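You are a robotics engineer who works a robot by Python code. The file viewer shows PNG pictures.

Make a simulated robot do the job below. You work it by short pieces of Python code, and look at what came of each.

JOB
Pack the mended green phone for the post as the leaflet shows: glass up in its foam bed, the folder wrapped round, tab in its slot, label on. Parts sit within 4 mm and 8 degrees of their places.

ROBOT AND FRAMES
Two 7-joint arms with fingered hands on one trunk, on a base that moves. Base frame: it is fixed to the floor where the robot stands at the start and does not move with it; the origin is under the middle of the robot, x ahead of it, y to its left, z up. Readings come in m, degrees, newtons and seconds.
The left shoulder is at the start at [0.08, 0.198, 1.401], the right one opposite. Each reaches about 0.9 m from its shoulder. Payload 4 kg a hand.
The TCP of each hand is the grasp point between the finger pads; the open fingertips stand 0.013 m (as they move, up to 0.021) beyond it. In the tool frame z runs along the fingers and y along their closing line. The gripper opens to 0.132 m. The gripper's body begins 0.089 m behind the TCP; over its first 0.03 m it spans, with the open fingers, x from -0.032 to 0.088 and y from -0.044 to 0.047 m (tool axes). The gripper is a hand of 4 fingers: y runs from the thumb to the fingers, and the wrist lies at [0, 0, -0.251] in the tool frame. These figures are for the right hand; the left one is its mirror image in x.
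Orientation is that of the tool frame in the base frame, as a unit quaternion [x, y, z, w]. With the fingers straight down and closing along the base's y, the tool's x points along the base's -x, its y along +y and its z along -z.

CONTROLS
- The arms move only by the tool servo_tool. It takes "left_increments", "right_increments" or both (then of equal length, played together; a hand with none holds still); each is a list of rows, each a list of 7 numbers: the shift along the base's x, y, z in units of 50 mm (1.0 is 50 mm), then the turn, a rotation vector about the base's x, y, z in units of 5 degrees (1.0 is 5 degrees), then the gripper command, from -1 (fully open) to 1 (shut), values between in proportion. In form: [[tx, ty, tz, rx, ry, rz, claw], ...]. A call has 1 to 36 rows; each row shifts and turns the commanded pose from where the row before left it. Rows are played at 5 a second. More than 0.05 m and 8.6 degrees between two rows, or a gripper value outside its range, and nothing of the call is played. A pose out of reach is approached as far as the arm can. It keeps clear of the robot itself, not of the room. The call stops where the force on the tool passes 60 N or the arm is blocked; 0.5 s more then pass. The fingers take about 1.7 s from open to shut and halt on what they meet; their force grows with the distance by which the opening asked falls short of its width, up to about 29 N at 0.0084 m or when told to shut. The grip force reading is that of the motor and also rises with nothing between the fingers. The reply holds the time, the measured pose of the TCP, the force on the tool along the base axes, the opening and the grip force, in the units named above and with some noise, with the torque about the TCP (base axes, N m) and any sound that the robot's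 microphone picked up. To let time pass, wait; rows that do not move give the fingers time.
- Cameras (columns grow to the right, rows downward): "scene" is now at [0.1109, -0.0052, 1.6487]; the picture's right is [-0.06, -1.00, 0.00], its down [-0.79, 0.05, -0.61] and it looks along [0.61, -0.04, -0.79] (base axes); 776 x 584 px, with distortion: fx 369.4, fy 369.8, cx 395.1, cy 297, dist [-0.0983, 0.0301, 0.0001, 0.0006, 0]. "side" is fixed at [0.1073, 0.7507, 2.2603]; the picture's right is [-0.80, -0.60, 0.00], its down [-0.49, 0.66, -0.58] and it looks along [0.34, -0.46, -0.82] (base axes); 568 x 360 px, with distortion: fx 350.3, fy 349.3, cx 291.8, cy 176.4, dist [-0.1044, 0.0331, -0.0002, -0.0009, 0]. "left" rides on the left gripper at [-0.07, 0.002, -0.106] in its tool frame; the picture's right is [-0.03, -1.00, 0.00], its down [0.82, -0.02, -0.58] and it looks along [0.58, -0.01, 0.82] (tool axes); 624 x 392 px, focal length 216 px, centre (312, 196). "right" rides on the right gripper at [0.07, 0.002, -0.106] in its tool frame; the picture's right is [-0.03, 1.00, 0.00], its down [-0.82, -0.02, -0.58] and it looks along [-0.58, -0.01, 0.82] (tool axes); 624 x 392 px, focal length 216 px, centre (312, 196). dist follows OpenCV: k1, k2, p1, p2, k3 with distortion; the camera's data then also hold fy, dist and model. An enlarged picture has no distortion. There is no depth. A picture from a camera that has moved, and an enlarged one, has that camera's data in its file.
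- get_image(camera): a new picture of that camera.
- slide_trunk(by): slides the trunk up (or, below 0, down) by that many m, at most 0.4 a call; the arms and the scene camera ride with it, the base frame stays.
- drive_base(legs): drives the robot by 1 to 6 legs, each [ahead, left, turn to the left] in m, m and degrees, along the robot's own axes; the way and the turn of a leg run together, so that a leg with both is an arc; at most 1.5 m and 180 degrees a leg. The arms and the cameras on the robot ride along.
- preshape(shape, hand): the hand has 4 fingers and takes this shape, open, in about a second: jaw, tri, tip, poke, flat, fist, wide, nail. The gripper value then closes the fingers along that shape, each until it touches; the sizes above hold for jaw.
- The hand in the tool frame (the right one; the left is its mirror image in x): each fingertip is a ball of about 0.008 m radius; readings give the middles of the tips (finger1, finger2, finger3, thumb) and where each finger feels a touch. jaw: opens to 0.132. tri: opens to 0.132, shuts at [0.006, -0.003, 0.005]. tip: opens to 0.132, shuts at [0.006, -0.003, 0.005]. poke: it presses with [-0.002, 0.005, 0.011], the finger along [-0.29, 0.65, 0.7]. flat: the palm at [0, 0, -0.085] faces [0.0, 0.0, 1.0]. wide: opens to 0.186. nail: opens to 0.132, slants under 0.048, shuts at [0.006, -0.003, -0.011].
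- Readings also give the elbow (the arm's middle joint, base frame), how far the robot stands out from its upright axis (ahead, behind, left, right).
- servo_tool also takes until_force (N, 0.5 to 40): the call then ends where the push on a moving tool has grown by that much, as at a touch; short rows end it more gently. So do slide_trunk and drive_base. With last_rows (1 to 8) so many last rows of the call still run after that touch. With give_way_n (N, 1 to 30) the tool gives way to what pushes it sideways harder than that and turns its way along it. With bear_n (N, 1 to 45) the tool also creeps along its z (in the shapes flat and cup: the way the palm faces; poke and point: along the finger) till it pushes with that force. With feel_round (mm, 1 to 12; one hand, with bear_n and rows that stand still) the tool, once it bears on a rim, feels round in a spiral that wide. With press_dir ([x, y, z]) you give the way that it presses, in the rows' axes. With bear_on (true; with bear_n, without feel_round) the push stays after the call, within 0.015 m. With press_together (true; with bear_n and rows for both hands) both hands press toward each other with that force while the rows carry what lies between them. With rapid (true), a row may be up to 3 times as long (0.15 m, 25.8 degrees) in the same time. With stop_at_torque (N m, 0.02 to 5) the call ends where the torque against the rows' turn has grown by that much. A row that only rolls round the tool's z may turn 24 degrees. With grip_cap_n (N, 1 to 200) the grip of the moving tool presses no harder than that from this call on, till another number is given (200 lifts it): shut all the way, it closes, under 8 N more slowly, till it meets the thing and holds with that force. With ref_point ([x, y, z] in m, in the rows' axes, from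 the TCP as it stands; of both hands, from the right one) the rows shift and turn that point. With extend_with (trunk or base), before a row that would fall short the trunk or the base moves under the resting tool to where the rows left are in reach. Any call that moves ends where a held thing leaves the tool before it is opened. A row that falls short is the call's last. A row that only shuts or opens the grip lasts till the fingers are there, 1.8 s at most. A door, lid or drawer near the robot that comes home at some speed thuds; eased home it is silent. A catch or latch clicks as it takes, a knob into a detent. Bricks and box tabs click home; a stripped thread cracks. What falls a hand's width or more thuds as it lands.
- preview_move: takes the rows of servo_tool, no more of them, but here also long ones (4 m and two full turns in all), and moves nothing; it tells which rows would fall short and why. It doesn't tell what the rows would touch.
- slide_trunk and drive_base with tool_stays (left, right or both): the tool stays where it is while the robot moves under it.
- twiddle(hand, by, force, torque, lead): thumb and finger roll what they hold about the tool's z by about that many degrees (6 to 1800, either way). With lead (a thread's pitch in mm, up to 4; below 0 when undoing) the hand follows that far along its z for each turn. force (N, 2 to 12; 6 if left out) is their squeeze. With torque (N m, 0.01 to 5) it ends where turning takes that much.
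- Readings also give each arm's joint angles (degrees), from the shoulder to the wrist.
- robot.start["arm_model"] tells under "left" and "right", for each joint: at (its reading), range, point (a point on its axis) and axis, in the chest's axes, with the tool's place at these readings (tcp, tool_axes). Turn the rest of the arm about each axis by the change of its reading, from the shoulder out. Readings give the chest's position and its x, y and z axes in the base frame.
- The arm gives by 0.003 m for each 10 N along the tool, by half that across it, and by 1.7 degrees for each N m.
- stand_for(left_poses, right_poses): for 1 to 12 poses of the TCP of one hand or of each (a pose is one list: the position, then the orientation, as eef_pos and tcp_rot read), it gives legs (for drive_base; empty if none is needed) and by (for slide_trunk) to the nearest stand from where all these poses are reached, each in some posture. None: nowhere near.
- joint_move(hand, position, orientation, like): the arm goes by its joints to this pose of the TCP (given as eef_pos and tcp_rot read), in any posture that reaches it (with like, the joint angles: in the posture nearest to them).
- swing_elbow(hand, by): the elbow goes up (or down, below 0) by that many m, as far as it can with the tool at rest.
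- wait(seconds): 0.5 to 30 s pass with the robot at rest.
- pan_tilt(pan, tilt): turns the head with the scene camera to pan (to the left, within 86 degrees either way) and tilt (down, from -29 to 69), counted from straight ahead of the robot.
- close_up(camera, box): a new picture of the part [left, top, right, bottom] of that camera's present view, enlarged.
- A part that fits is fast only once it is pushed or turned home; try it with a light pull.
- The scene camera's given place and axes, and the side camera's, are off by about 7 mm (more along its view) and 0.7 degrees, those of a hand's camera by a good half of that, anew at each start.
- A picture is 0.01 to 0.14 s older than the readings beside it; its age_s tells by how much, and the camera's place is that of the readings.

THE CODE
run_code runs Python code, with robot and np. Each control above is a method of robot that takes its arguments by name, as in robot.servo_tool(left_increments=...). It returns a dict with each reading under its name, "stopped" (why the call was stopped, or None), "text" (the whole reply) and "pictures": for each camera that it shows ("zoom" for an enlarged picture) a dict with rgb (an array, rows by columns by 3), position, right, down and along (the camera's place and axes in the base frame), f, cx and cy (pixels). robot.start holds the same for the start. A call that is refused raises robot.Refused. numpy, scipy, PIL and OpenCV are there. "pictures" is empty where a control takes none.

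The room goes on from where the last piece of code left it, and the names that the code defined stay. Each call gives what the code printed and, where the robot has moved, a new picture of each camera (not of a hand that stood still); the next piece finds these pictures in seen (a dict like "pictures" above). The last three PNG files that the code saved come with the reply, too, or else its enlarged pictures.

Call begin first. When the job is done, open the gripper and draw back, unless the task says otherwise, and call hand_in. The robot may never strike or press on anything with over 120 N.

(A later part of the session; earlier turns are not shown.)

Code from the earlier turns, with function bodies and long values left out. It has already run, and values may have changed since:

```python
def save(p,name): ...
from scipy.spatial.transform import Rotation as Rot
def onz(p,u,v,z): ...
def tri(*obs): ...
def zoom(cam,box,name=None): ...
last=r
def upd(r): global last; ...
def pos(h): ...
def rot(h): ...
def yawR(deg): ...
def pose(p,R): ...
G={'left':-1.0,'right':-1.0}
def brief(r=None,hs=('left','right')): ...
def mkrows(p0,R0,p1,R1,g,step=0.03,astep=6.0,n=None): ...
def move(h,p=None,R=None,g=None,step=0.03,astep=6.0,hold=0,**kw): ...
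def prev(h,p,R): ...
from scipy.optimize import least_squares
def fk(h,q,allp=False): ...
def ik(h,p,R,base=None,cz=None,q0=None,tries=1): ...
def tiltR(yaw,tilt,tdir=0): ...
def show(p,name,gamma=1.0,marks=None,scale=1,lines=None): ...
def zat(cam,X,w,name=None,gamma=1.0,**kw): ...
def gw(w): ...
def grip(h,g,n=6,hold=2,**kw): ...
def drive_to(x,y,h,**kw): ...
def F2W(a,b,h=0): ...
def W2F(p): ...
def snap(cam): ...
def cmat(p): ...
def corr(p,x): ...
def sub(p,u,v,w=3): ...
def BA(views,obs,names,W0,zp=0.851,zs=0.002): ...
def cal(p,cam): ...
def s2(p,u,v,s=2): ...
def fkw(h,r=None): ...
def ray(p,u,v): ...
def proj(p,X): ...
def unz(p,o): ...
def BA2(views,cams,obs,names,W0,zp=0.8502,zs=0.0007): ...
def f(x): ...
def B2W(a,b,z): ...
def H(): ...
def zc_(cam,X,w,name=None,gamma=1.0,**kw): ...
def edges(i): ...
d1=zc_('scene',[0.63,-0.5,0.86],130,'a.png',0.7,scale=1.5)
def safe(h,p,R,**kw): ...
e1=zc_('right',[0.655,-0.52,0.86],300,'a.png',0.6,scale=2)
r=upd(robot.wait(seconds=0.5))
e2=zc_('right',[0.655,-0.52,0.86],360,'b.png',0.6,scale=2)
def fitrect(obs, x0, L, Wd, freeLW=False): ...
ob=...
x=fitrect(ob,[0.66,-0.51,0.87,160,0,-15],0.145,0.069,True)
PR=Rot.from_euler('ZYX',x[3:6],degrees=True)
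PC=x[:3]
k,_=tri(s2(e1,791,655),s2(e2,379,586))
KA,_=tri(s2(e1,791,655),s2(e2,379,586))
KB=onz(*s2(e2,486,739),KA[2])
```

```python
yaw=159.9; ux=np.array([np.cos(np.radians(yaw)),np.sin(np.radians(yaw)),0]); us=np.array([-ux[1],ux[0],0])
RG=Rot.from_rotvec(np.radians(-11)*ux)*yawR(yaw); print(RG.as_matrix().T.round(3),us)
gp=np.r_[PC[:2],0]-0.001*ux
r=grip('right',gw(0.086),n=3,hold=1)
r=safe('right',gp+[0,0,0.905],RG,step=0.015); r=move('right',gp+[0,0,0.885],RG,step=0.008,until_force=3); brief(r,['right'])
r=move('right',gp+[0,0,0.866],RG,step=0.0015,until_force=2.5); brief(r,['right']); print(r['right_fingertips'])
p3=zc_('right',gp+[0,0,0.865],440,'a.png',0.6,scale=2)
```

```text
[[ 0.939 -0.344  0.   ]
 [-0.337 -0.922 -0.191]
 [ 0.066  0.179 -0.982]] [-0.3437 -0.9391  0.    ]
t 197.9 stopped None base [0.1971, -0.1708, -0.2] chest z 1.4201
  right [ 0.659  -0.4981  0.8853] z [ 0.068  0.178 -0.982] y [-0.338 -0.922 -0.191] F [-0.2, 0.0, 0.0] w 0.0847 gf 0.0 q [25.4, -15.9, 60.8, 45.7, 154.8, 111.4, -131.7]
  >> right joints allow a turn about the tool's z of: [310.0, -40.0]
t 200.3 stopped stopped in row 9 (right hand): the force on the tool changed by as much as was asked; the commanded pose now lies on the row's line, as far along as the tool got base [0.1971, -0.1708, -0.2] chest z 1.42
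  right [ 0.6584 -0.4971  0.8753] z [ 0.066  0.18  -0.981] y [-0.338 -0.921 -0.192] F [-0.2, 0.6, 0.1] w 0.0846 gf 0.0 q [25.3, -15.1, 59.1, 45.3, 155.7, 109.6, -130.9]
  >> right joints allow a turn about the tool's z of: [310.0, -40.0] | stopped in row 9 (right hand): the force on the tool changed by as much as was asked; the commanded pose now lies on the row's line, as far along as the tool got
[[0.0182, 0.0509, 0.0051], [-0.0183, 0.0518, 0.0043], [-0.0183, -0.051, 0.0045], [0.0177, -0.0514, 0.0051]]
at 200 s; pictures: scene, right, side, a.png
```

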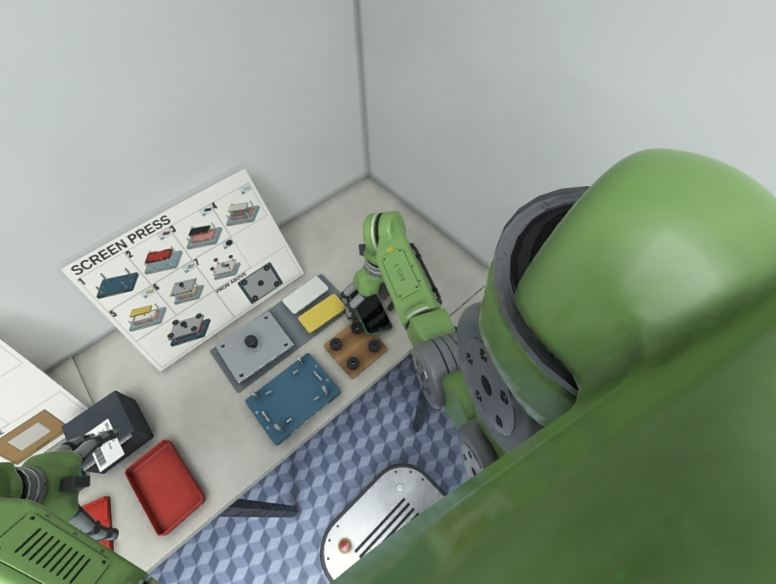

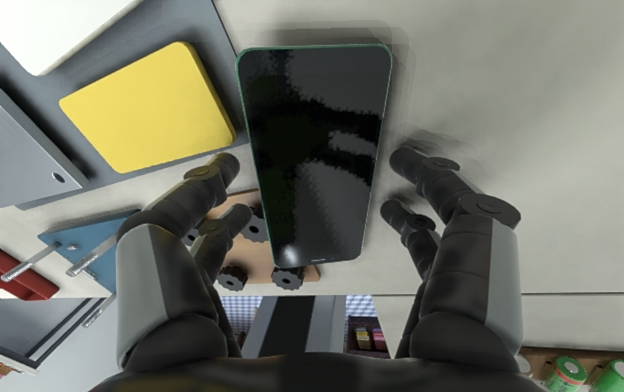

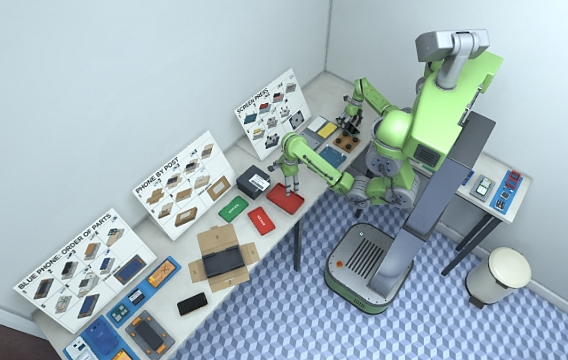

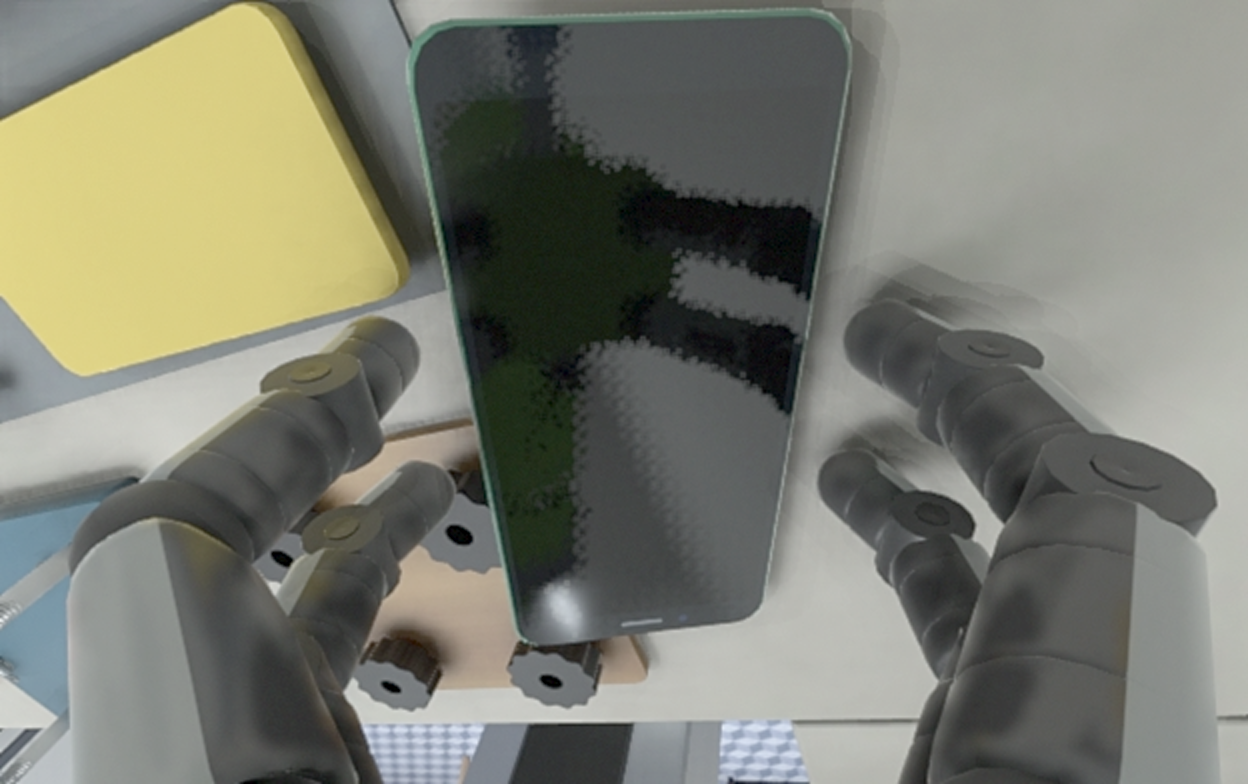

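```python
RG=Rot.from_rotvec(np.radians(-8)*ux)*yawR(yaw)
r=move('right',gp+[0,0,0.8745]+0.0005*us,RG,astep=1.5)
r=grip('right',gw(0.078),n=2,hold=1)
r=move('right',gp+[0,0,0.866]+0.0005*us,RG,step=0.0012,until_force=2.5); brief(r,['right'])
r=grip('right',gw(0.056),n=8,hold=2,grip_cap_n=10,bear_n=2); brief(r,['right']); print(r['right_fingertips'])
r=move('right',pos('right')+[0,0,0.006],step=0.0015,hold=4); brief(r,['right']); print(r['right_fingertips'])
p3=zc_('right',gp+[0,0,0.865],440,'a.png',0.6,scale=2)
```

```text
t 203.7 stopped stopped in row 4 (right hand): the force on the tool changed by as much as was asked; the commanded pose now lies on the row's line, as far along as the tool got base [0.1971, -0.1708, -0.2] chest z 1.42
  right [ 0.6586 -0.4973  0.8715] z [ 0.046  0.136 -0.99 ] y [-0.34  -0.929 -0.143] F [0.1, -0.5, 0.3] w 0.0769 gf 0.0 q [23.5, -15.0, 58.8, 45.3, 153.2, 109.0, -128.8]
  >> right_touch: [-, -, [-0.0255, -0.0466, 0.0071], -] | right joints allow a turn about the tool's z of: [300.0, -40.0] | stopped in row 4 (right hand): the force on the tool changed by as much as was asked; the commanded pose now lies on the row's line, as far along as the tool got
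t 206.0 stopped None base [0.1971, -0.1708, -0.2] chest z 1.4201
  right [ 0.6596 -0.4973  0.8711] z [ 0.046  0.126 -0.991] y [-0.338 -0.931 -0.134] F [-0.4, -1.7, 2.1] w 0.0637 gf 9.7 q [23.2, -14.9, 58.6, 45.4, 152.9, 108.5, -128.3]
  >> right_touch: [[0.0178, 0.0343, 0.008], [-0.0177, 0.035, 0.0078], [-0.0183, -0.0356, 0.0005], [0.0182, -0.0351, 0.0004]] | right joints allow a turn about the tool's z of: [300.0, -40.0]
[[0.0176, 0.0394, 0.0055], [-0.017, 0.0403, 0.0044], [-0.0181, -0.0392, 0.0044], [0.0174, -0.0403, 0.0057]]
t 207.9 stopped None base [0.1971, -0.1708, -0.2] chest z 1.4201
  right [ 0.6594 -0.4972  0.8766] z [ 0.047  0.128 -0.991] y [-0.34  -0.93  -0.136] F [0.4, 0.2, 0.8] w 0.0362 gf 1.0 q [23.3, -15.4, 59.6, 45.6, 152.5, 109.8, -128.9]
  >> right_touch: [[0.0207, 0.0204, 0.011], -, -, [0.0184, -0.0305, -0.0237]] | right joints allow a turn about the tool's z of: [300.0, -40.0]
[[0.0192, 0.0254, 0.004], [-0.0181, 0.025, 0.0053], [-0.0176, -0.0239, 0.0038], [0.0185, -0.0248, 0.0052]]
at 208 s; pictures: scene, right, side, a.png
```

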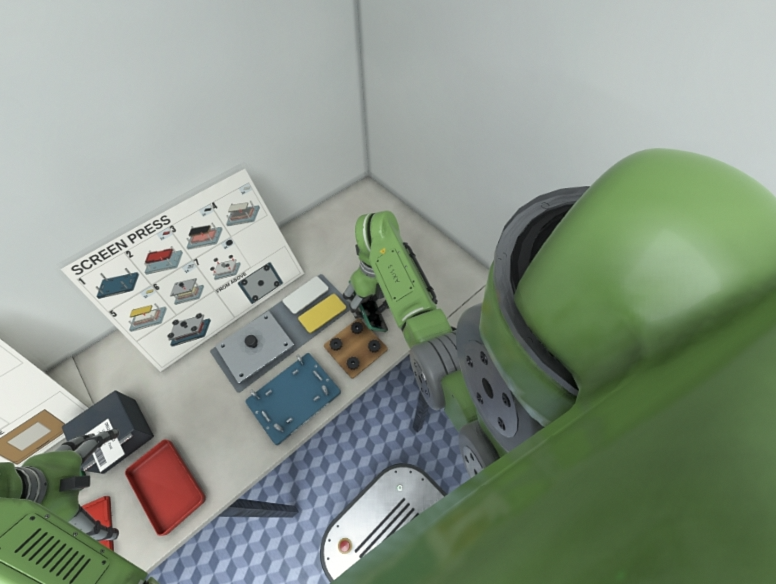

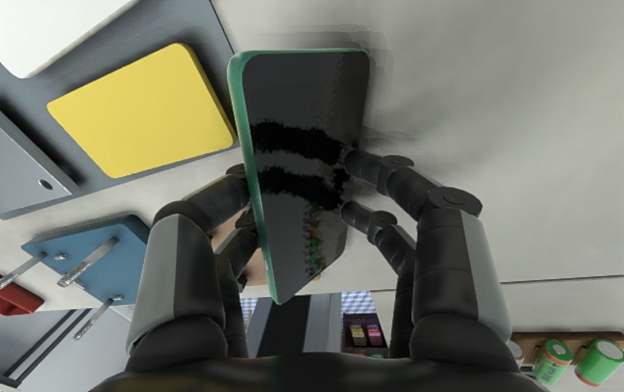

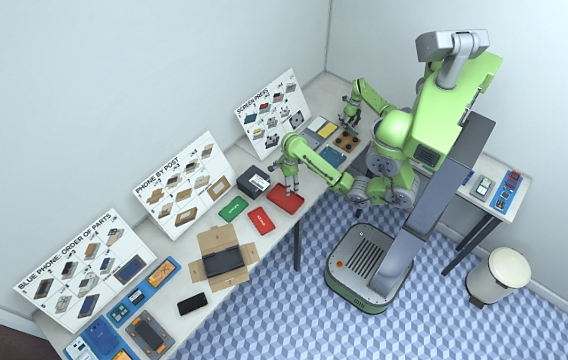

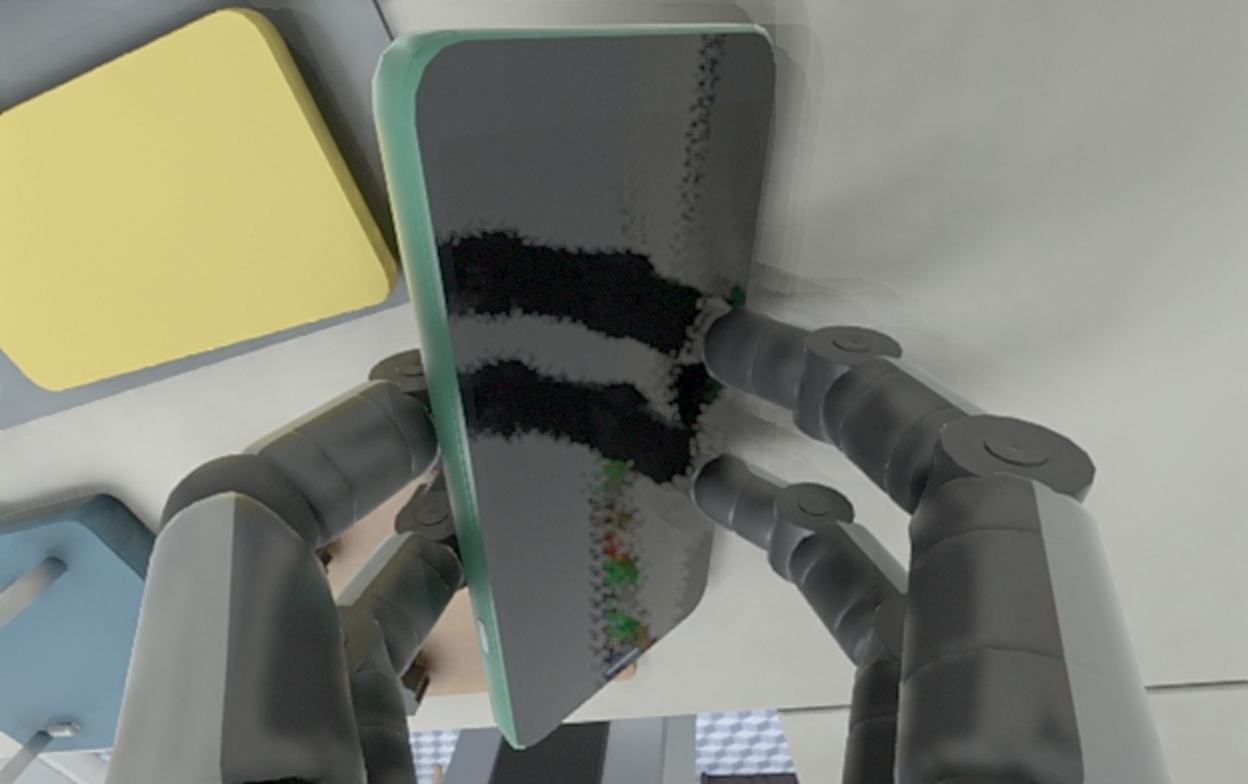

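```python
G['right']=gw(0.037)
r=move('right',pos('right')+0.02*us+[0,0,-0.002],step=0.003,hold=1); brief(r,['right']); print(r['right_fingertips'])
p3=zc_('right',pos('right'),440,'a.png',0.6)
d1=zc_('scene',pos('right'),100,'b.png',0.7)
```

```text
t 209.9 stopped None base [0.1971, -0.1708, -0.2] chest z 1.4201
  right [ 0.6531 -0.5147  0.8735] z [ 0.047  0.128 -0.991] y [-0.34  -0.93  -0.136] F [0.6, 0.8, 0.5] w 0.0363 gf 0.0 q [26.1, -14.8, 59.2, 44.9, 152.6, 109.6, -131.7]
  >> right_touch: [-, -, -, [0.0163, -0.0313, -0.0258]] | right joints allow a turn about the tool's z of: [310.0, -40.0]
[[0.0176, 0.0269, 0.0049], [-0.0173, 0.0252, 0.0053], [-0.0174, -0.0257, 0.0043], [0.018, -0.0267, 0.0053]]
at 210 s; pictures: scene, right, side, a.png, b.png
```

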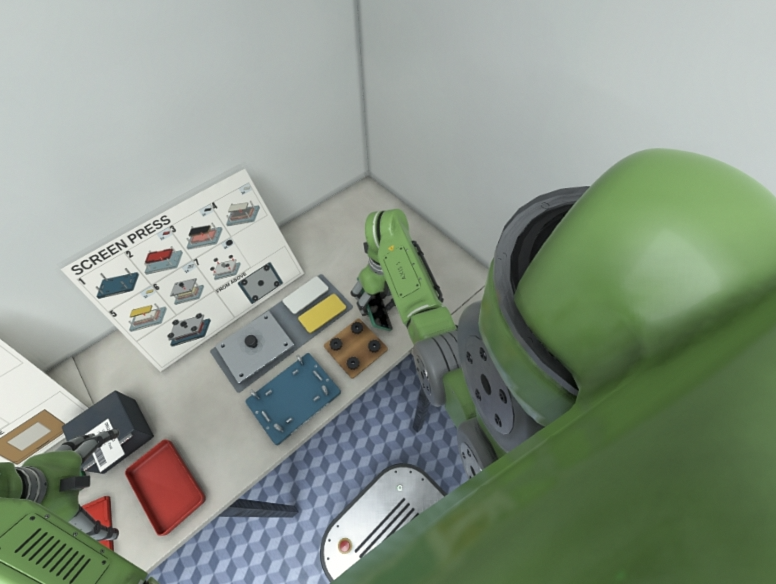

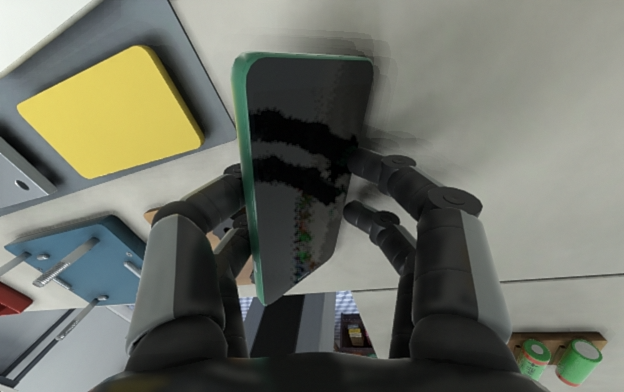

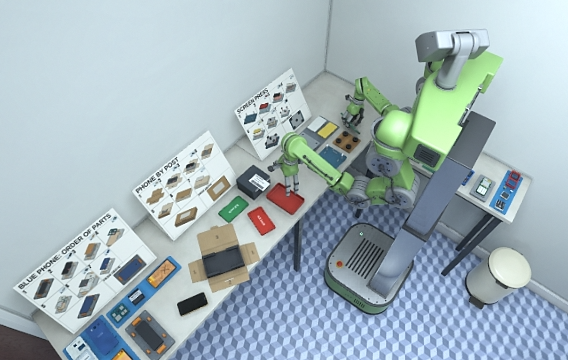

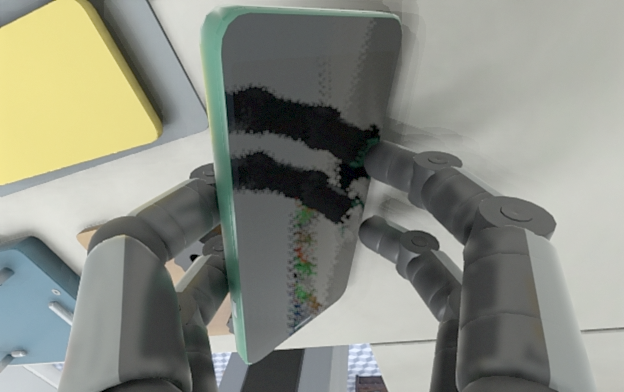

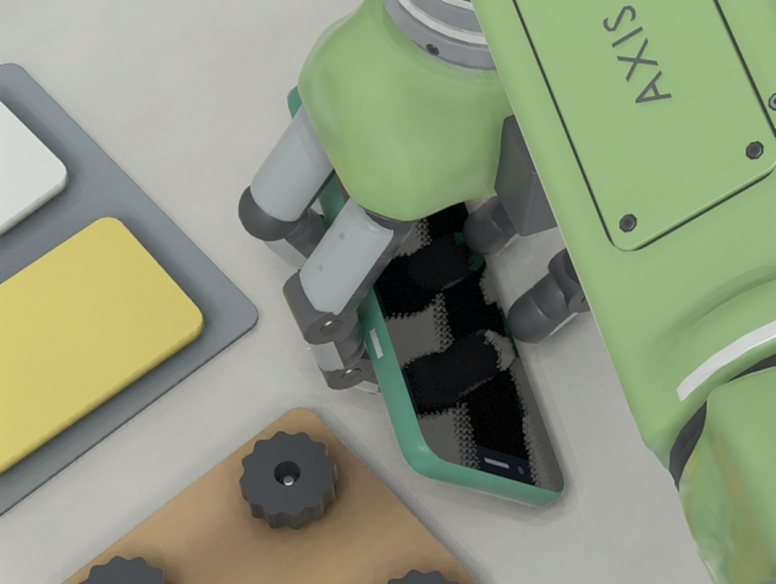

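```python
r=move('right',pos('right')+[0,-0.032,-0.001],step=0.003,hold=1)
RG=Rot.from_rotvec(np.radians(2)*ux)*yawR(yaw)
r=move('right',np.r_[pos('right')[:2],0.869]-0.003*us,RG,astep=1.0,hold=1,until_force=4); brief(r,['right'])
p3=zc_('right',pos('right'),440,'a.png',0.6)
r=grip('right',gw(0.07),n=14,hold=1); brief(r,['right'])
p3=zc_('right',pos('right'),440,'b.png',0.6)
d1=zc_('scene',pos('right'),100,'c.png',0.7)
```

```text
t 215.1 stopped None base [0.1971, -0.1708, -0.2] chest z 1.4201
  right [ 0.6542 -0.5452  0.8687] z [-0.008 -0.033 -0.999] y [-0.346 -0.937  0.034] F [0.6, 0.3, 1.6] w 0.0357 gf 0.0 q [23.7, -12.2, 57.6, 43.4, 144.1, 107.1, -127.7]
  >> right_touch: [[0.0184, 0.0218, 0.0104], -, -, [0.0177, -0.0314, -0.0272]] | right joints allow a turn about the tool's z of: [300.0, -50.0]
t 218.5 stopped None base [0.1971, -0.1708, -0.2] chest z 1.4201
  right [ 0.6541 -0.5453  0.8684] z [-0.008 -0.031 -0.999] y [-0.347 -0.938  0.032] F [-0.7, -0.2, 1.1] w 0.0696 gf 0.0 q [23.8, -12.2, 57.5, 43.4, 144.2, 107.0, -127.8]
  >> right joints allow a turn about the tool's z of: [300.0, -50.0]
at 219 s; pictures: scene, right, side, a.png, b.png, c.png
```

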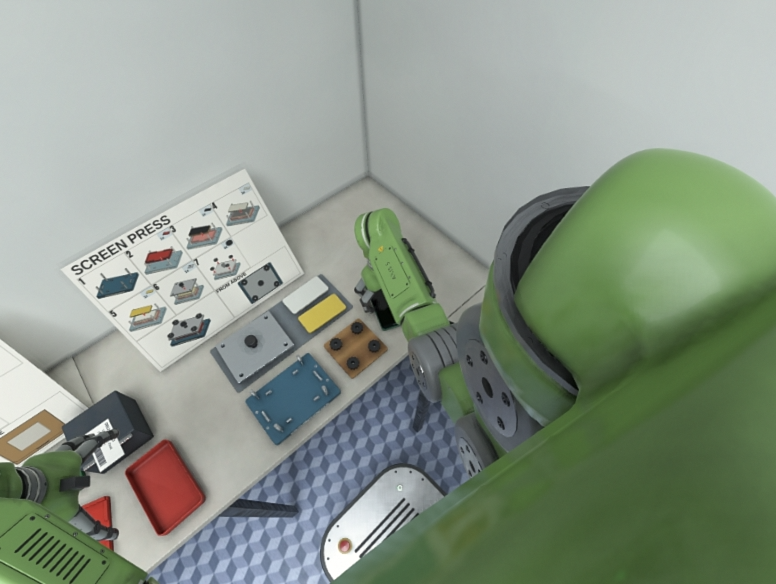

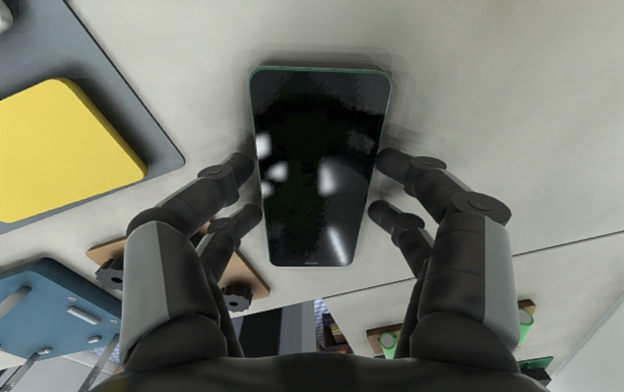

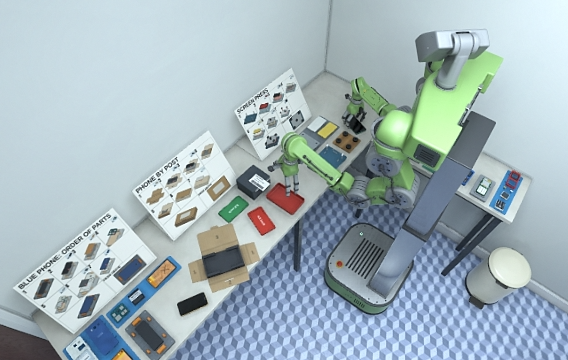

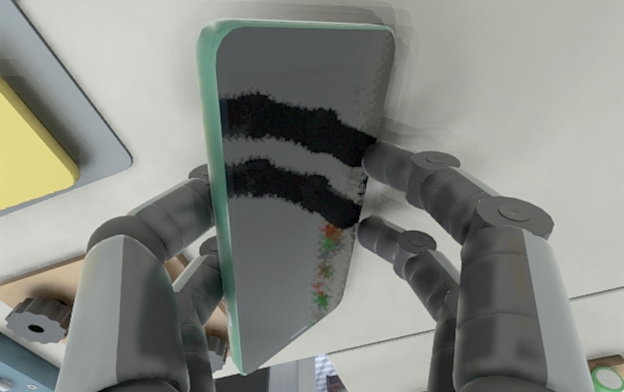

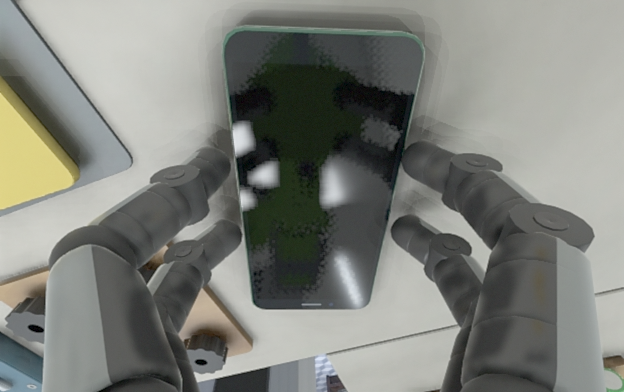

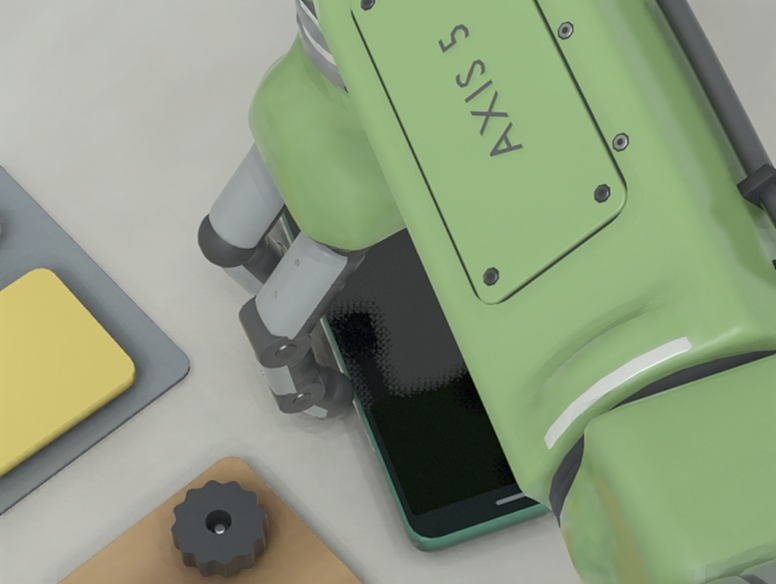

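```python
r=grip('right',gw(0.092),n=5,hold=1)
r=move('right',[0.645,-0.548,0.905],yawR(157),step=0.008); r=upd(robot.wait(seconds=0.5)); brief(r,['right'])
p1=zc_('right',[0.64,-0.545,0.858],400,'a.png',0.6,scale=2)
```

```text
t 222.9 stopped None base [0.1971, -0.1708, -0.2] chest z 1.4201
  right [ 0.6455 -0.5482  0.9055] z [-0.004  0.003 -1.   ] y [-0.388 -0.922 -0.001] F [-0.5, -0.2, -0.1] w 0.0902 gf 0.0 q [25.9, -16.1, 64.2, 45.6, 142.0, 115.1, -131.5]
at 223 s; pictures: scene, right, side, a.png
```

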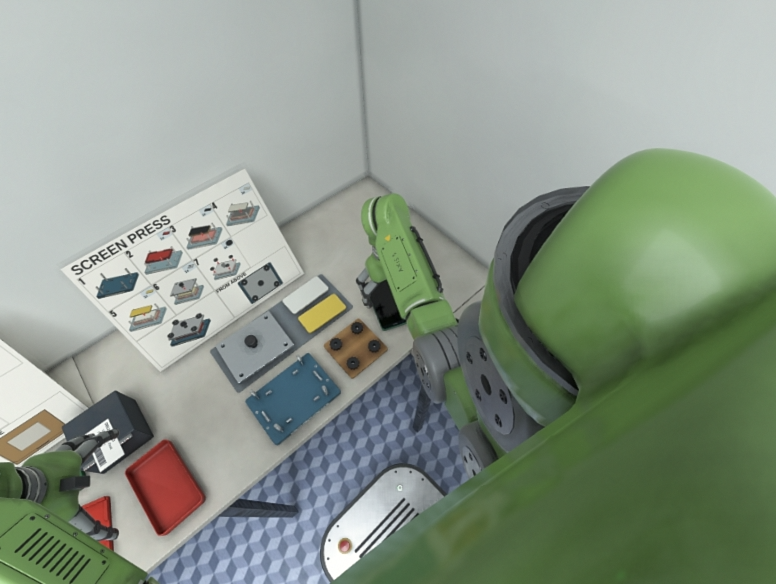

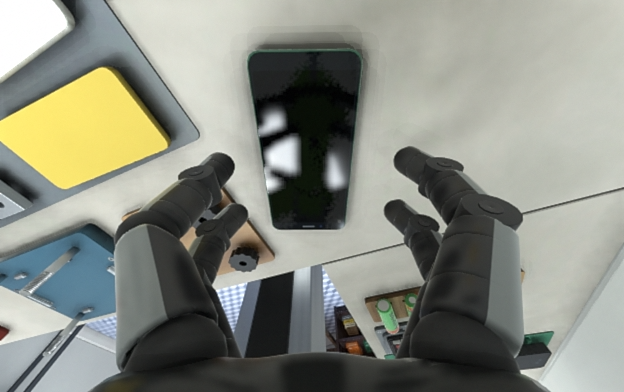

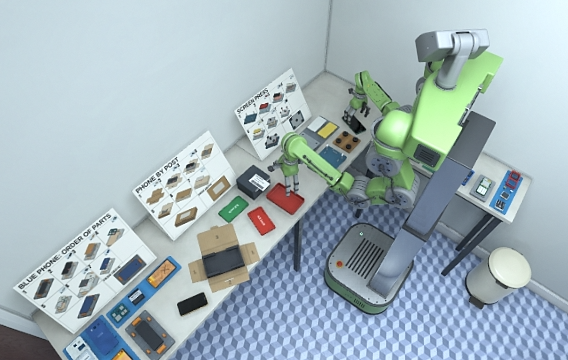

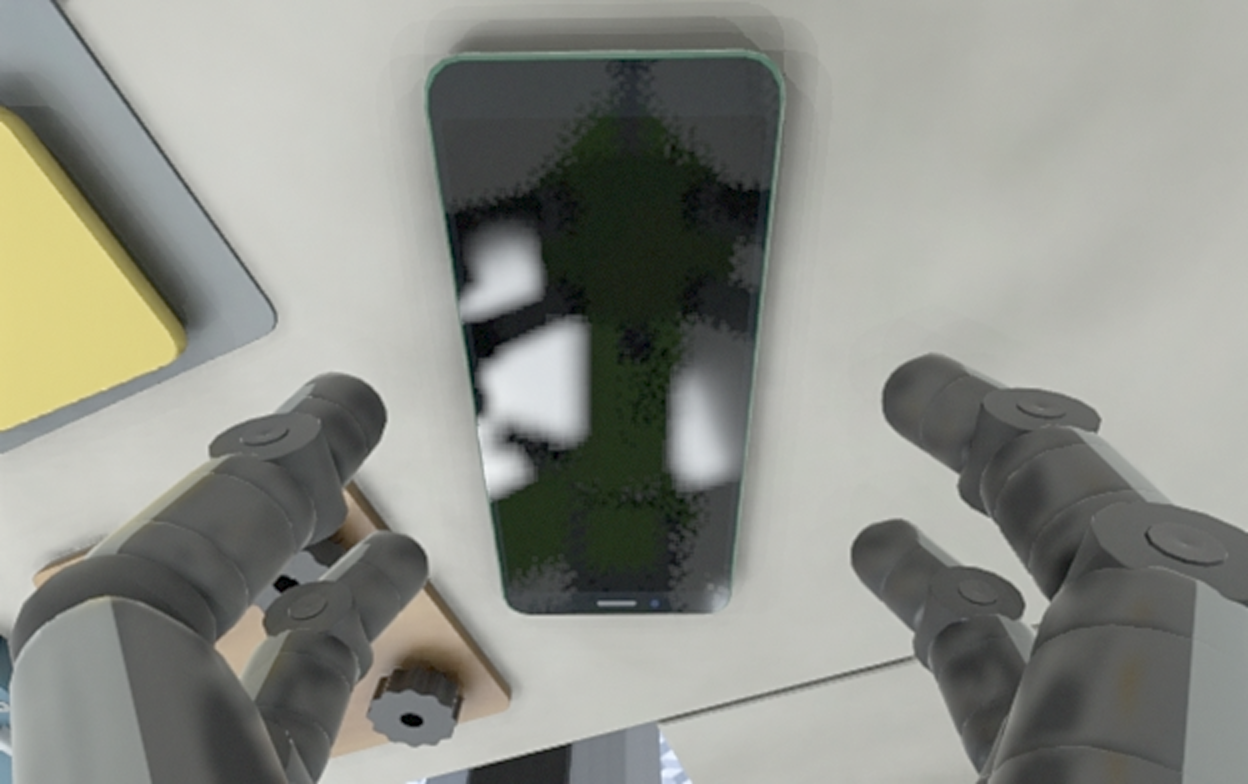

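```python
ob=[(*s2(p1,*uv),e) for uv,e in [((470,60),'-x'),((740,56),'-x'),((432,110),'-y'),((503,585),'-y'),((779,105),'+y'),((730,585),'+y'),((530,613),'+x'),((705,613),'+x')]]
x=fitrect(ob,[0.645,-0.545,0.858,157,0,0],0.1442,0.0682)
def flatfit(obs,x0,z):
    def f(x):
        R=Rot.from_euler('z',x[2],degrees=True).as_matrix(); res=[]
        for p,u,v,e in obs:
            X=R.T@(onz(p,u,v,z)-[x[0],x[1],z]); s=1 if e[0]=='+' else -1
            res.append(1000*(s*X[0]-x[3]/2 if e[1]=='x' else s*X[1]-x[4]/2))
        return np.array(res)
    s=least_squares(f,x0,x_scale=[.001,.001,1,.001,.001]); print('flat',s.x,s.fun.round(1)); return s.x
x=flatfit(ob,[0.645,-0.545,157,0.144,0.068],0.858)
def fine(h,p,R,tol=0.0008,atol=0.35,n=3):
    for i in range(n):
        e=np.linalg.norm(pos(h)-p); a=np.degrees((R*rot(h).inv()).magnitude())
        if e<tol and a<atol: break
        pm=pos(h)+0.7*(np.array(p)-pos(h)); Rm=Rot.from_rotvec(0.7*(R*rot(h).inv()).as_rotvec())*rot(h)
        move(h,pm,Rm,hold=1)
    return last
RG=yawR(x[2]); gp=np.array([x[0],x[1],0])
r=grip('right',gw(0.082),n=2,hold=1)
r=move('right',gp+[0,0,0.869],RG,step=0.008); r=fine('right',gp+[0,0,0.869],RG); brief(r,['right'])
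r=move('right',gp+[0,0,0.858],RG,step=0.0012,until_force=3); brief(r,['right'])
r=grip('right',gw(0.058),n=8,hold=4,grip_cap_n=12,bear_n=5); brief(r,['right']); print(r['right_fingertips'])
r=move('right',pos('right')+[0,0,0.005],step=0.0012,hold=4); brief(r,['right']); print(r['right_fingertips'])
```

```text
fit [  0.6452  -0.5409   0.8601 155.9555  -0.1065   0.3224] res [-0.1  0.  -0.   0.3 -0.   0.2 -0.1 -0. ]
flat [  0.6442  -0.5404 155.9273   0.1462   0.0694] [-0.1  0.1 -0.2  0.2 -0.2  0.2 -0.2  0.2]
t 225.6 stopped None base [0.1971, -0.1708, -0.2] chest z 1.4201
  right [ 0.6442 -0.5397  0.8694] z [ 0. -0. -1.] y [-0.405 -0.914  0.   ] F [0.0, -0.4, -0.4] w 0.0813 gf 0.0 q [24.7, -14.8, 58.3, 45.7, 145.2, 108.3, -125.8]
  >> right joints allow a turn about the tool's z of: [300.0, -50.0]
t 227.4 stopped stopped in row 7 (right hand): the force on the tool changed by as much as was asked; the commanded pose now lies on the row's line, as far along as the tool got base [0.1971, -0.1708, -0.2] chest z 1.42
  right [ 0.6436 -0.5405  0.8641] z [-0.002 -0.002 -1.   ] y [-0.414 -0.91   0.002] F [-0.5, -0.5, -0.3] w 0.0816 gf 0.1 q [24.9, -14.3, 57.5, 45.5, 145.6, 107.6, -125.1]
  >> right joints allow a turn about the tool's z of: [300.0, -50.0] | stopped in row 7 (right hand): the force on the tool changed by as much as was asked; the commanded pose now lies on the row's line, as far along as the tool got
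t 230.2 stopped None base [0.1971, -0.1708, -0.2] chest z 1.4201
  right [ 0.6441 -0.54    0.864 ] z [-0.    -0.002 -1.   ] y [-0.414 -0.91   0.002] F [-0.6, 0.6, 6.2] w 0.0653 gf 11.7 q [24.8, -14.0, 57.2, 45.4, 145.7, 107.4, -124.9]
  >> right_touch: [[0.0179, 0.0357, 0.0058], [-0.0181, 0.0363, 0.007], [-0.0172, -0.0368, 0.0066], [0.0182, -0.036, 0.0063]] | right joints allow a turn about the tool's z of: [300.0, -50.0]
[[0.0179, 0.0407, 0.005], [-0.0176, 0.0408, 0.0054], [-0.0177, -0.0413, 0.0048], [0.0176, -0.0409, 0.0053]]
t 232.1 stopped None base [0.1971, -0.1708, -0.2] chest z 1.4198
  right [ 0.6439 -0.5408  0.8675] z [-0.    -0.002 -1.   ] y [-0.414 -0.91   0.002] F [-0.7, 0.0, -1.3] w 0.0651 gf 11.7 q [24.9, -14.5, 57.8, 45.7, 145.4, 108.0, -125.3]
  >> right_touch: [[0.0176, 0.0356, 0.0057], [-0.0183, 0.0351, 0.0073], [-0.0182, -0.0363, 0.0075], [0.0186, -0.036, 0.006]] | right joints allow a turn about the tool's z of: [300.0, -50.0]
[[0.0179, 0.0407, 0.005], [-0.0176, 0.0408, 0.0054], [-0.0177, -0.0413, 0.0048], [0.0176, -0.0409, 0.0053]]
at 232 s; pictures: scene, right, side
```

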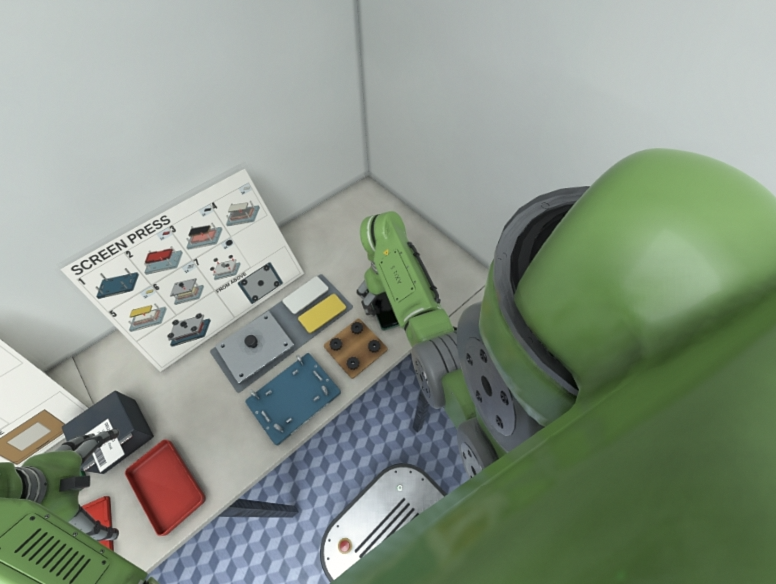

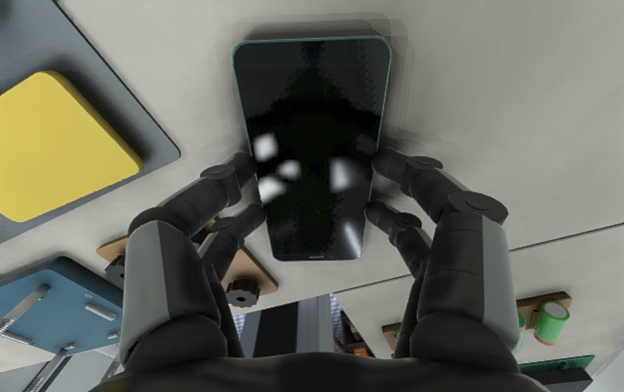

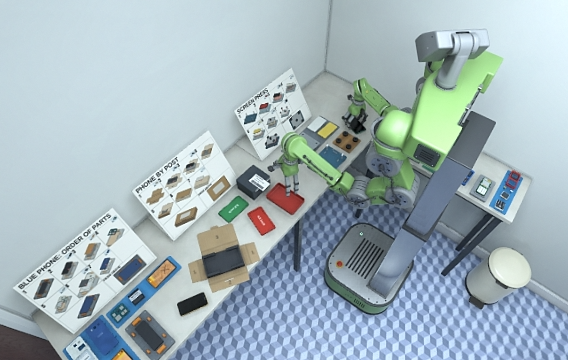

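```python
def held(h='right'):
    return last[h+'_grip_force']>5 and last['stopped'] is None
KC=np.array([0.6057,-0.4375,0]); RK=yawR(177.4)
r=move('right',np.r_[0.625,-0.54,0.872],RK,step=0.003,astep=2); print(held(),r['stopped'])
if held():
    r=move('right',np.r_[0.62,-0.535,0.890],RK,step=0.003); print(held(),r['stopped'])
if held():
    r=move('right',KC+[0,0,0.890],RK,step=0.005); print(held(),r['stopped'])
if held():
    r=fine('right',KC+[0,0,0.889],RK); brief(r,['right'])
    r=move('right',KC+[0,0,0.880],RK,step=0.001,until_force=2.5); brief(r,['right'])
d1=zc_('scene',pos('right'),100,'c.png',0.7)
d2=zc_('side',pos('right'),60,'b.png',0.7)
```

```text
True None
True None
True None
t 242.3 stopped None base [0.1971, -0.1708, -0.2] chest z 1.421
  right [ 0.6045 -0.4362  0.8889] z [-0.004 -0.002 -1.   ] y [-0.046 -0.999  0.002] F [0.5, 0.4, -1.5] w 0.0646 gf 11.5 q [11.4, -34.4, 68.3, 58.8, 142.3, 113.8, -136.4]
  >> right_touch: [[0.018, 0.0353, 0.0067], [-0.0183, 0.0359, 0.0066], [-0.0178, -0.0346, 0.0075], [0.018, -0.0353, 0.0066]] | right joints allow a turn about the tool's z of: [320.0, -30.0]
t 243.9 stopped stopped in row 5 (right hand): the force on the tool changed by as much as was asked; the commanded pose now lies on the row's line, as far along as the tool got base [0.1971, -0.1708, -0.2] chest z 1.4209
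  right [ 0.6062 -0.4367  0.8882] z [ 0.004 -0.002 -1.   ] y [-0.044 -0.999  0.002] F [0.3, 0.3, -0.4] w 0.0649 gf 11.7 q [11.6, -34.5, 67.8, 59.2, 143.0, 112.8, -136.1]
  >> right_touch: [[0.0177, 0.0364, 0.0072], [-0.0184, 0.0353, 0.0076], [-0.0186, -0.0346, 0.0069], [0.0183, -0.0345, 0.007]] | right joints allow a turn about the tool's z of: [320.0, -40.0] | stopped in row 5 (right hand): the force on the tool changed by as much as was asked; the commanded pose now lies on the row's line, as far along as the tool got
at 244 s; pictures: scene, right, side, c.png, b.png
```

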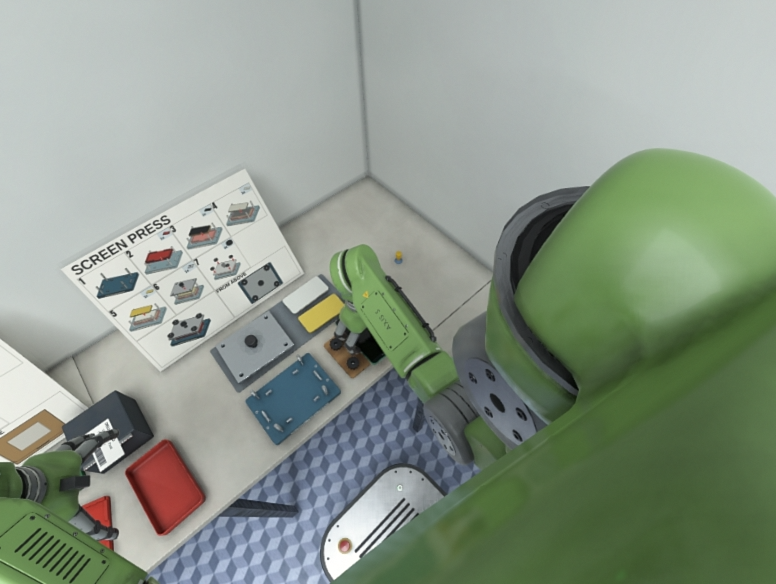

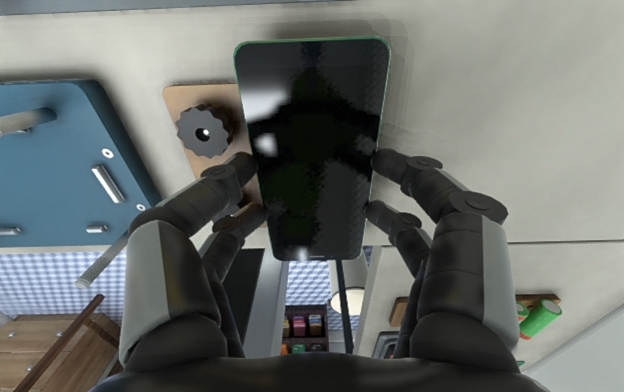

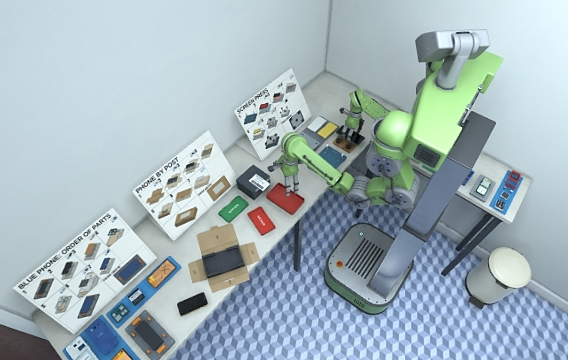

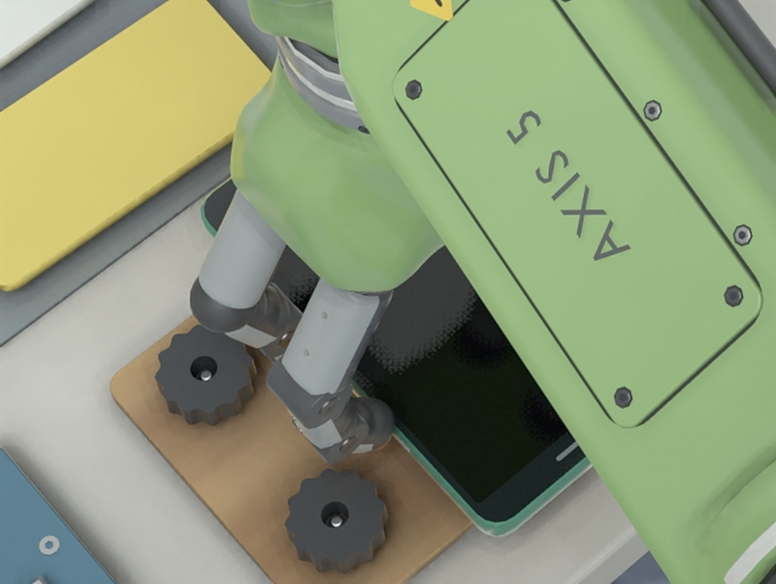

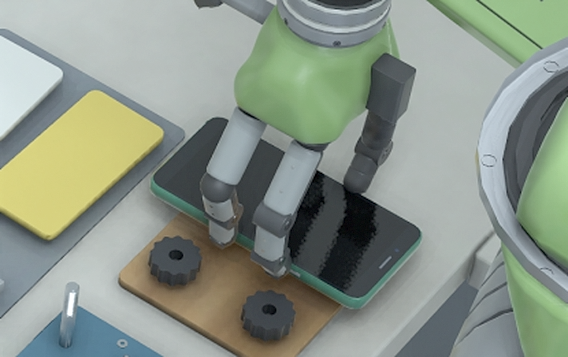

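```python
r=move('right',KC+[0,0,0.882],RK,step=0.001,until_force=3); r=upd(robot.wait(seconds=0.8)); brief(r,['right'])
z0=pos('right')[2]
r=grip('right',gw(0.077),n=8,hold=2); brief(r,['right'])
p1=zc_('right',pos('right'),420,'a.png',0.6,scale=2)
```

```text
t 245.9 stopped None base [0.1971, -0.1708, -0.2] chest z 1.421
  right [ 0.605  -0.437   0.8871] z [ 0.006 -0.004 -1.   ] y [-0.046 -0.999  0.004] F [-0.1, 0.1, 1.1] w 0.0653 gf 5.0 q [11.5, -34.5, 67.8, 59.3, 142.9, 112.8, -136.1]
  >> right_touch: [[0.0176, 0.0354, 0.0075], [-0.0179, 0.0349, 0.008], [-0.0181, -0.0356, 0.0078], [0.0173, -0.036, 0.0081]]
t 248.2 stopped None base [0.1971, -0.1708, -0.2] chest z 1.421
  right [ 0.6051 -0.4371  0.8869] z [ 0.004 -0.002 -1.   ] y [-0.044 -0.999  0.002] F [-0.3, 0.2, 0.3] w 0.0761 gf 0.1 q [11.5, -34.5, 67.8, 59.3, 143.0, 112.7, -136.1]
  >> right joints allow a turn about the tool's z of: [320.0, -40.0]
at 248 s; pictures: scene, right, side, a.png
```

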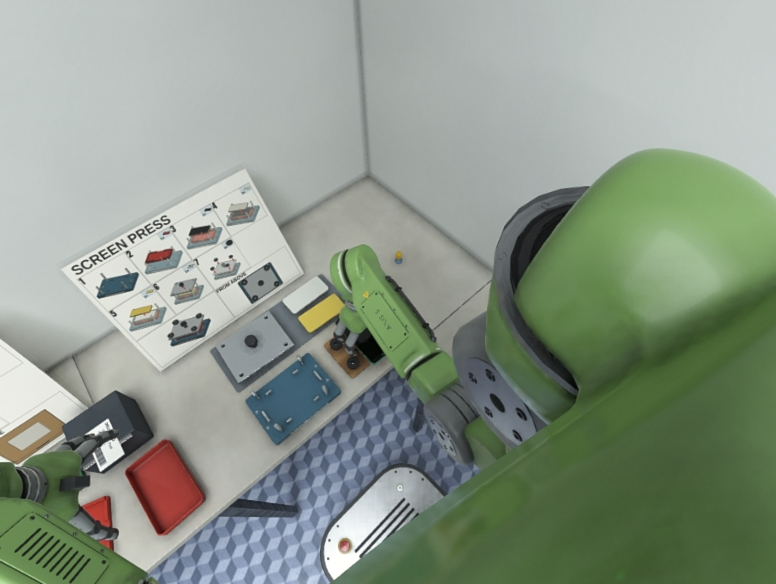

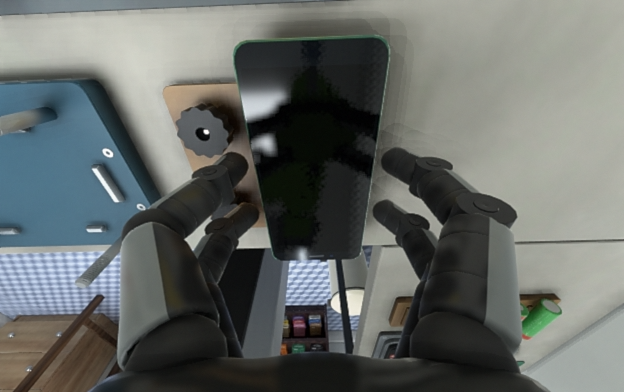

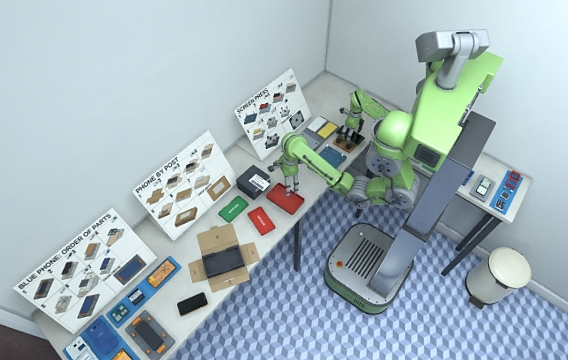

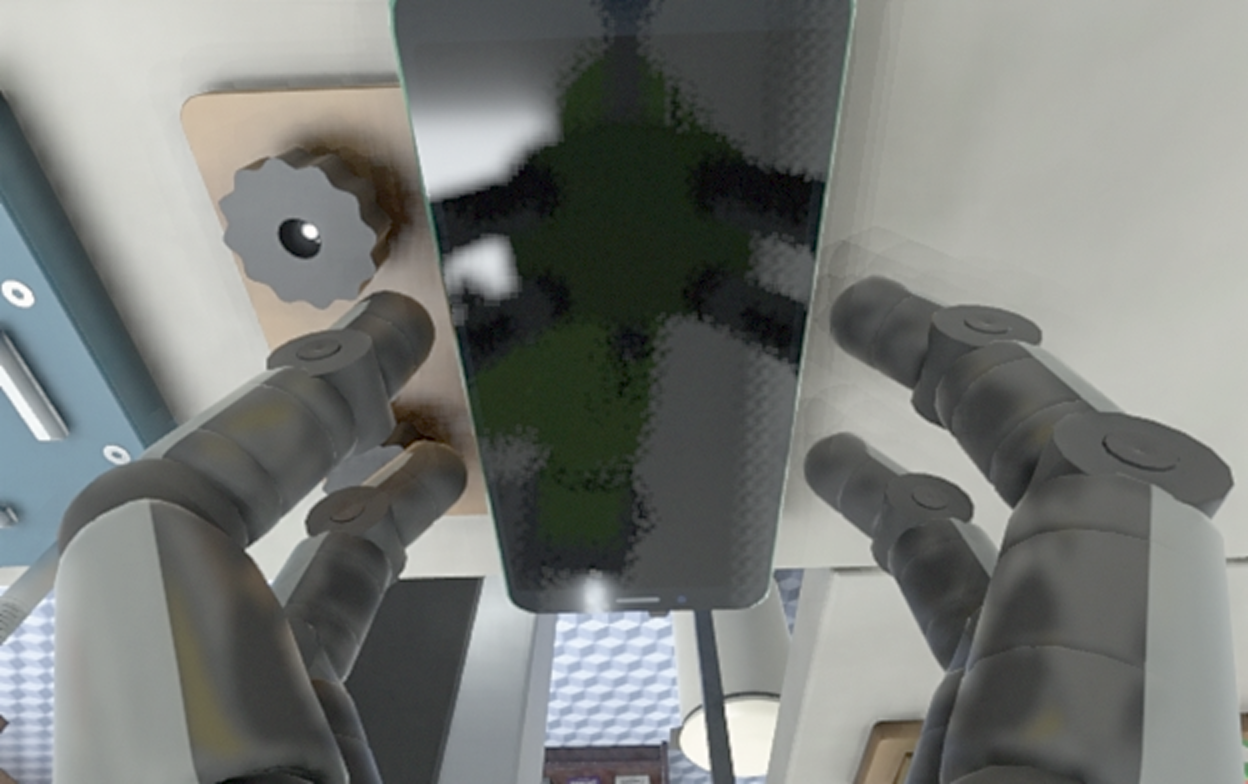

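```python
r=move('right',np.r_[pos('right')[:2],0.880],RK,step=0.0012,until_force=2.5,hold=1); brief(r,['right'])
r=grip('right',gw(0.058),n=8,hold=3,grip_cap_n=14); brief(r,['right']); print(r['right_fingertips'])
r=move('right',pos('right')+[0,0,0.008],RK,step=0.0015,hold=4); brief(r,['right']); print(r['right_fingertips'])
p1=zc_('right',pos('right')+[0.01,0,0],520,'a.png',0.6,scale=2); print(edges(snap('right')['rgb']))
d2=zc_('side',pos('right'),60,'b.png',0.7)
```

```text
t 250.1 stopped None base [0.1971, -0.1708, -0.2] chest z 1.421
  right [ 0.6051 -0.4369  0.8805] z [-0.004  0.004 -1.   ] y [-0.044 -0.999 -0.004] F [-0.4, -0.6, 0.2] w 0.0762 gf 0.0 q [11.8, -33.3, 66.7, 58.2, 143.7, 112.0, -136.0]
  >> right_touch: [-, -, [-0.0222, -0.0517, 0.0093], -] | right joints allow a turn about the tool's z of: [320.0, -40.0]
t 252.5 stopped None base [0.1971, -0.1708, -0.2] chest z 1.421
  right [ 0.6053 -0.4369  0.8801] z [-0.004  0.002 -1.   ] y [-0.044 -0.999 -0.002] F [-0.7, 0.9, -0.2] w 0.0652 gf 13.7 q [11.8, -33.3, 66.6, 58.3, 143.7, 111.9, -135.9]
  >> right_touch: [[0.0175, 0.035, 0.0049], [-0.0176, 0.0352, 0.0053], [-0.0185, -0.0358, 0.0055], [0.0186, -0.0356, 0.0054]] | right joints allow a turn about the tool's z of: [320.0, -40.0]
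[[0.0186, 0.0402, 0.0054], [-0.0179, 0.0403, 0.0053], [-0.0175, -0.0416, 0.0051], [0.0179, -0.0407, 0.0052]]
t 254.6 stopped None base [0.1971, -0.1708, -0.2] chest z 1.421
  right [ 0.6047 -0.4367  0.887 ] z [ 0.002 -0.    -1.   ] y [-0.044 -0.999 -0.   ] F [0.1, -0.9, -1.4] w 0.0652 gf 13.3 q [11.5, -34.3, 67.7, 59.1, 142.8, 113.0, -136.2]
  >> right_touch: [[0.0174, 0.0346, 0.0056], [-0.0177, 0.0348, 0.0052], [-0.0181, -0.0364, 0.0052], [0.0185, -0.036, 0.0044]] | right joints allow a turn about the tool's z of: [320.0, -40.0]
[[0.0182, 0.0412, 0.0051], [-0.0189, 0.0412, 0.0047], [-0.0175, -0.0416, 0.0051], [0.0179, -0.0407, 0.0052]]
[39.73, 267.03]
at 255 s; pictures: scene, right, side, a.png, b.png
```

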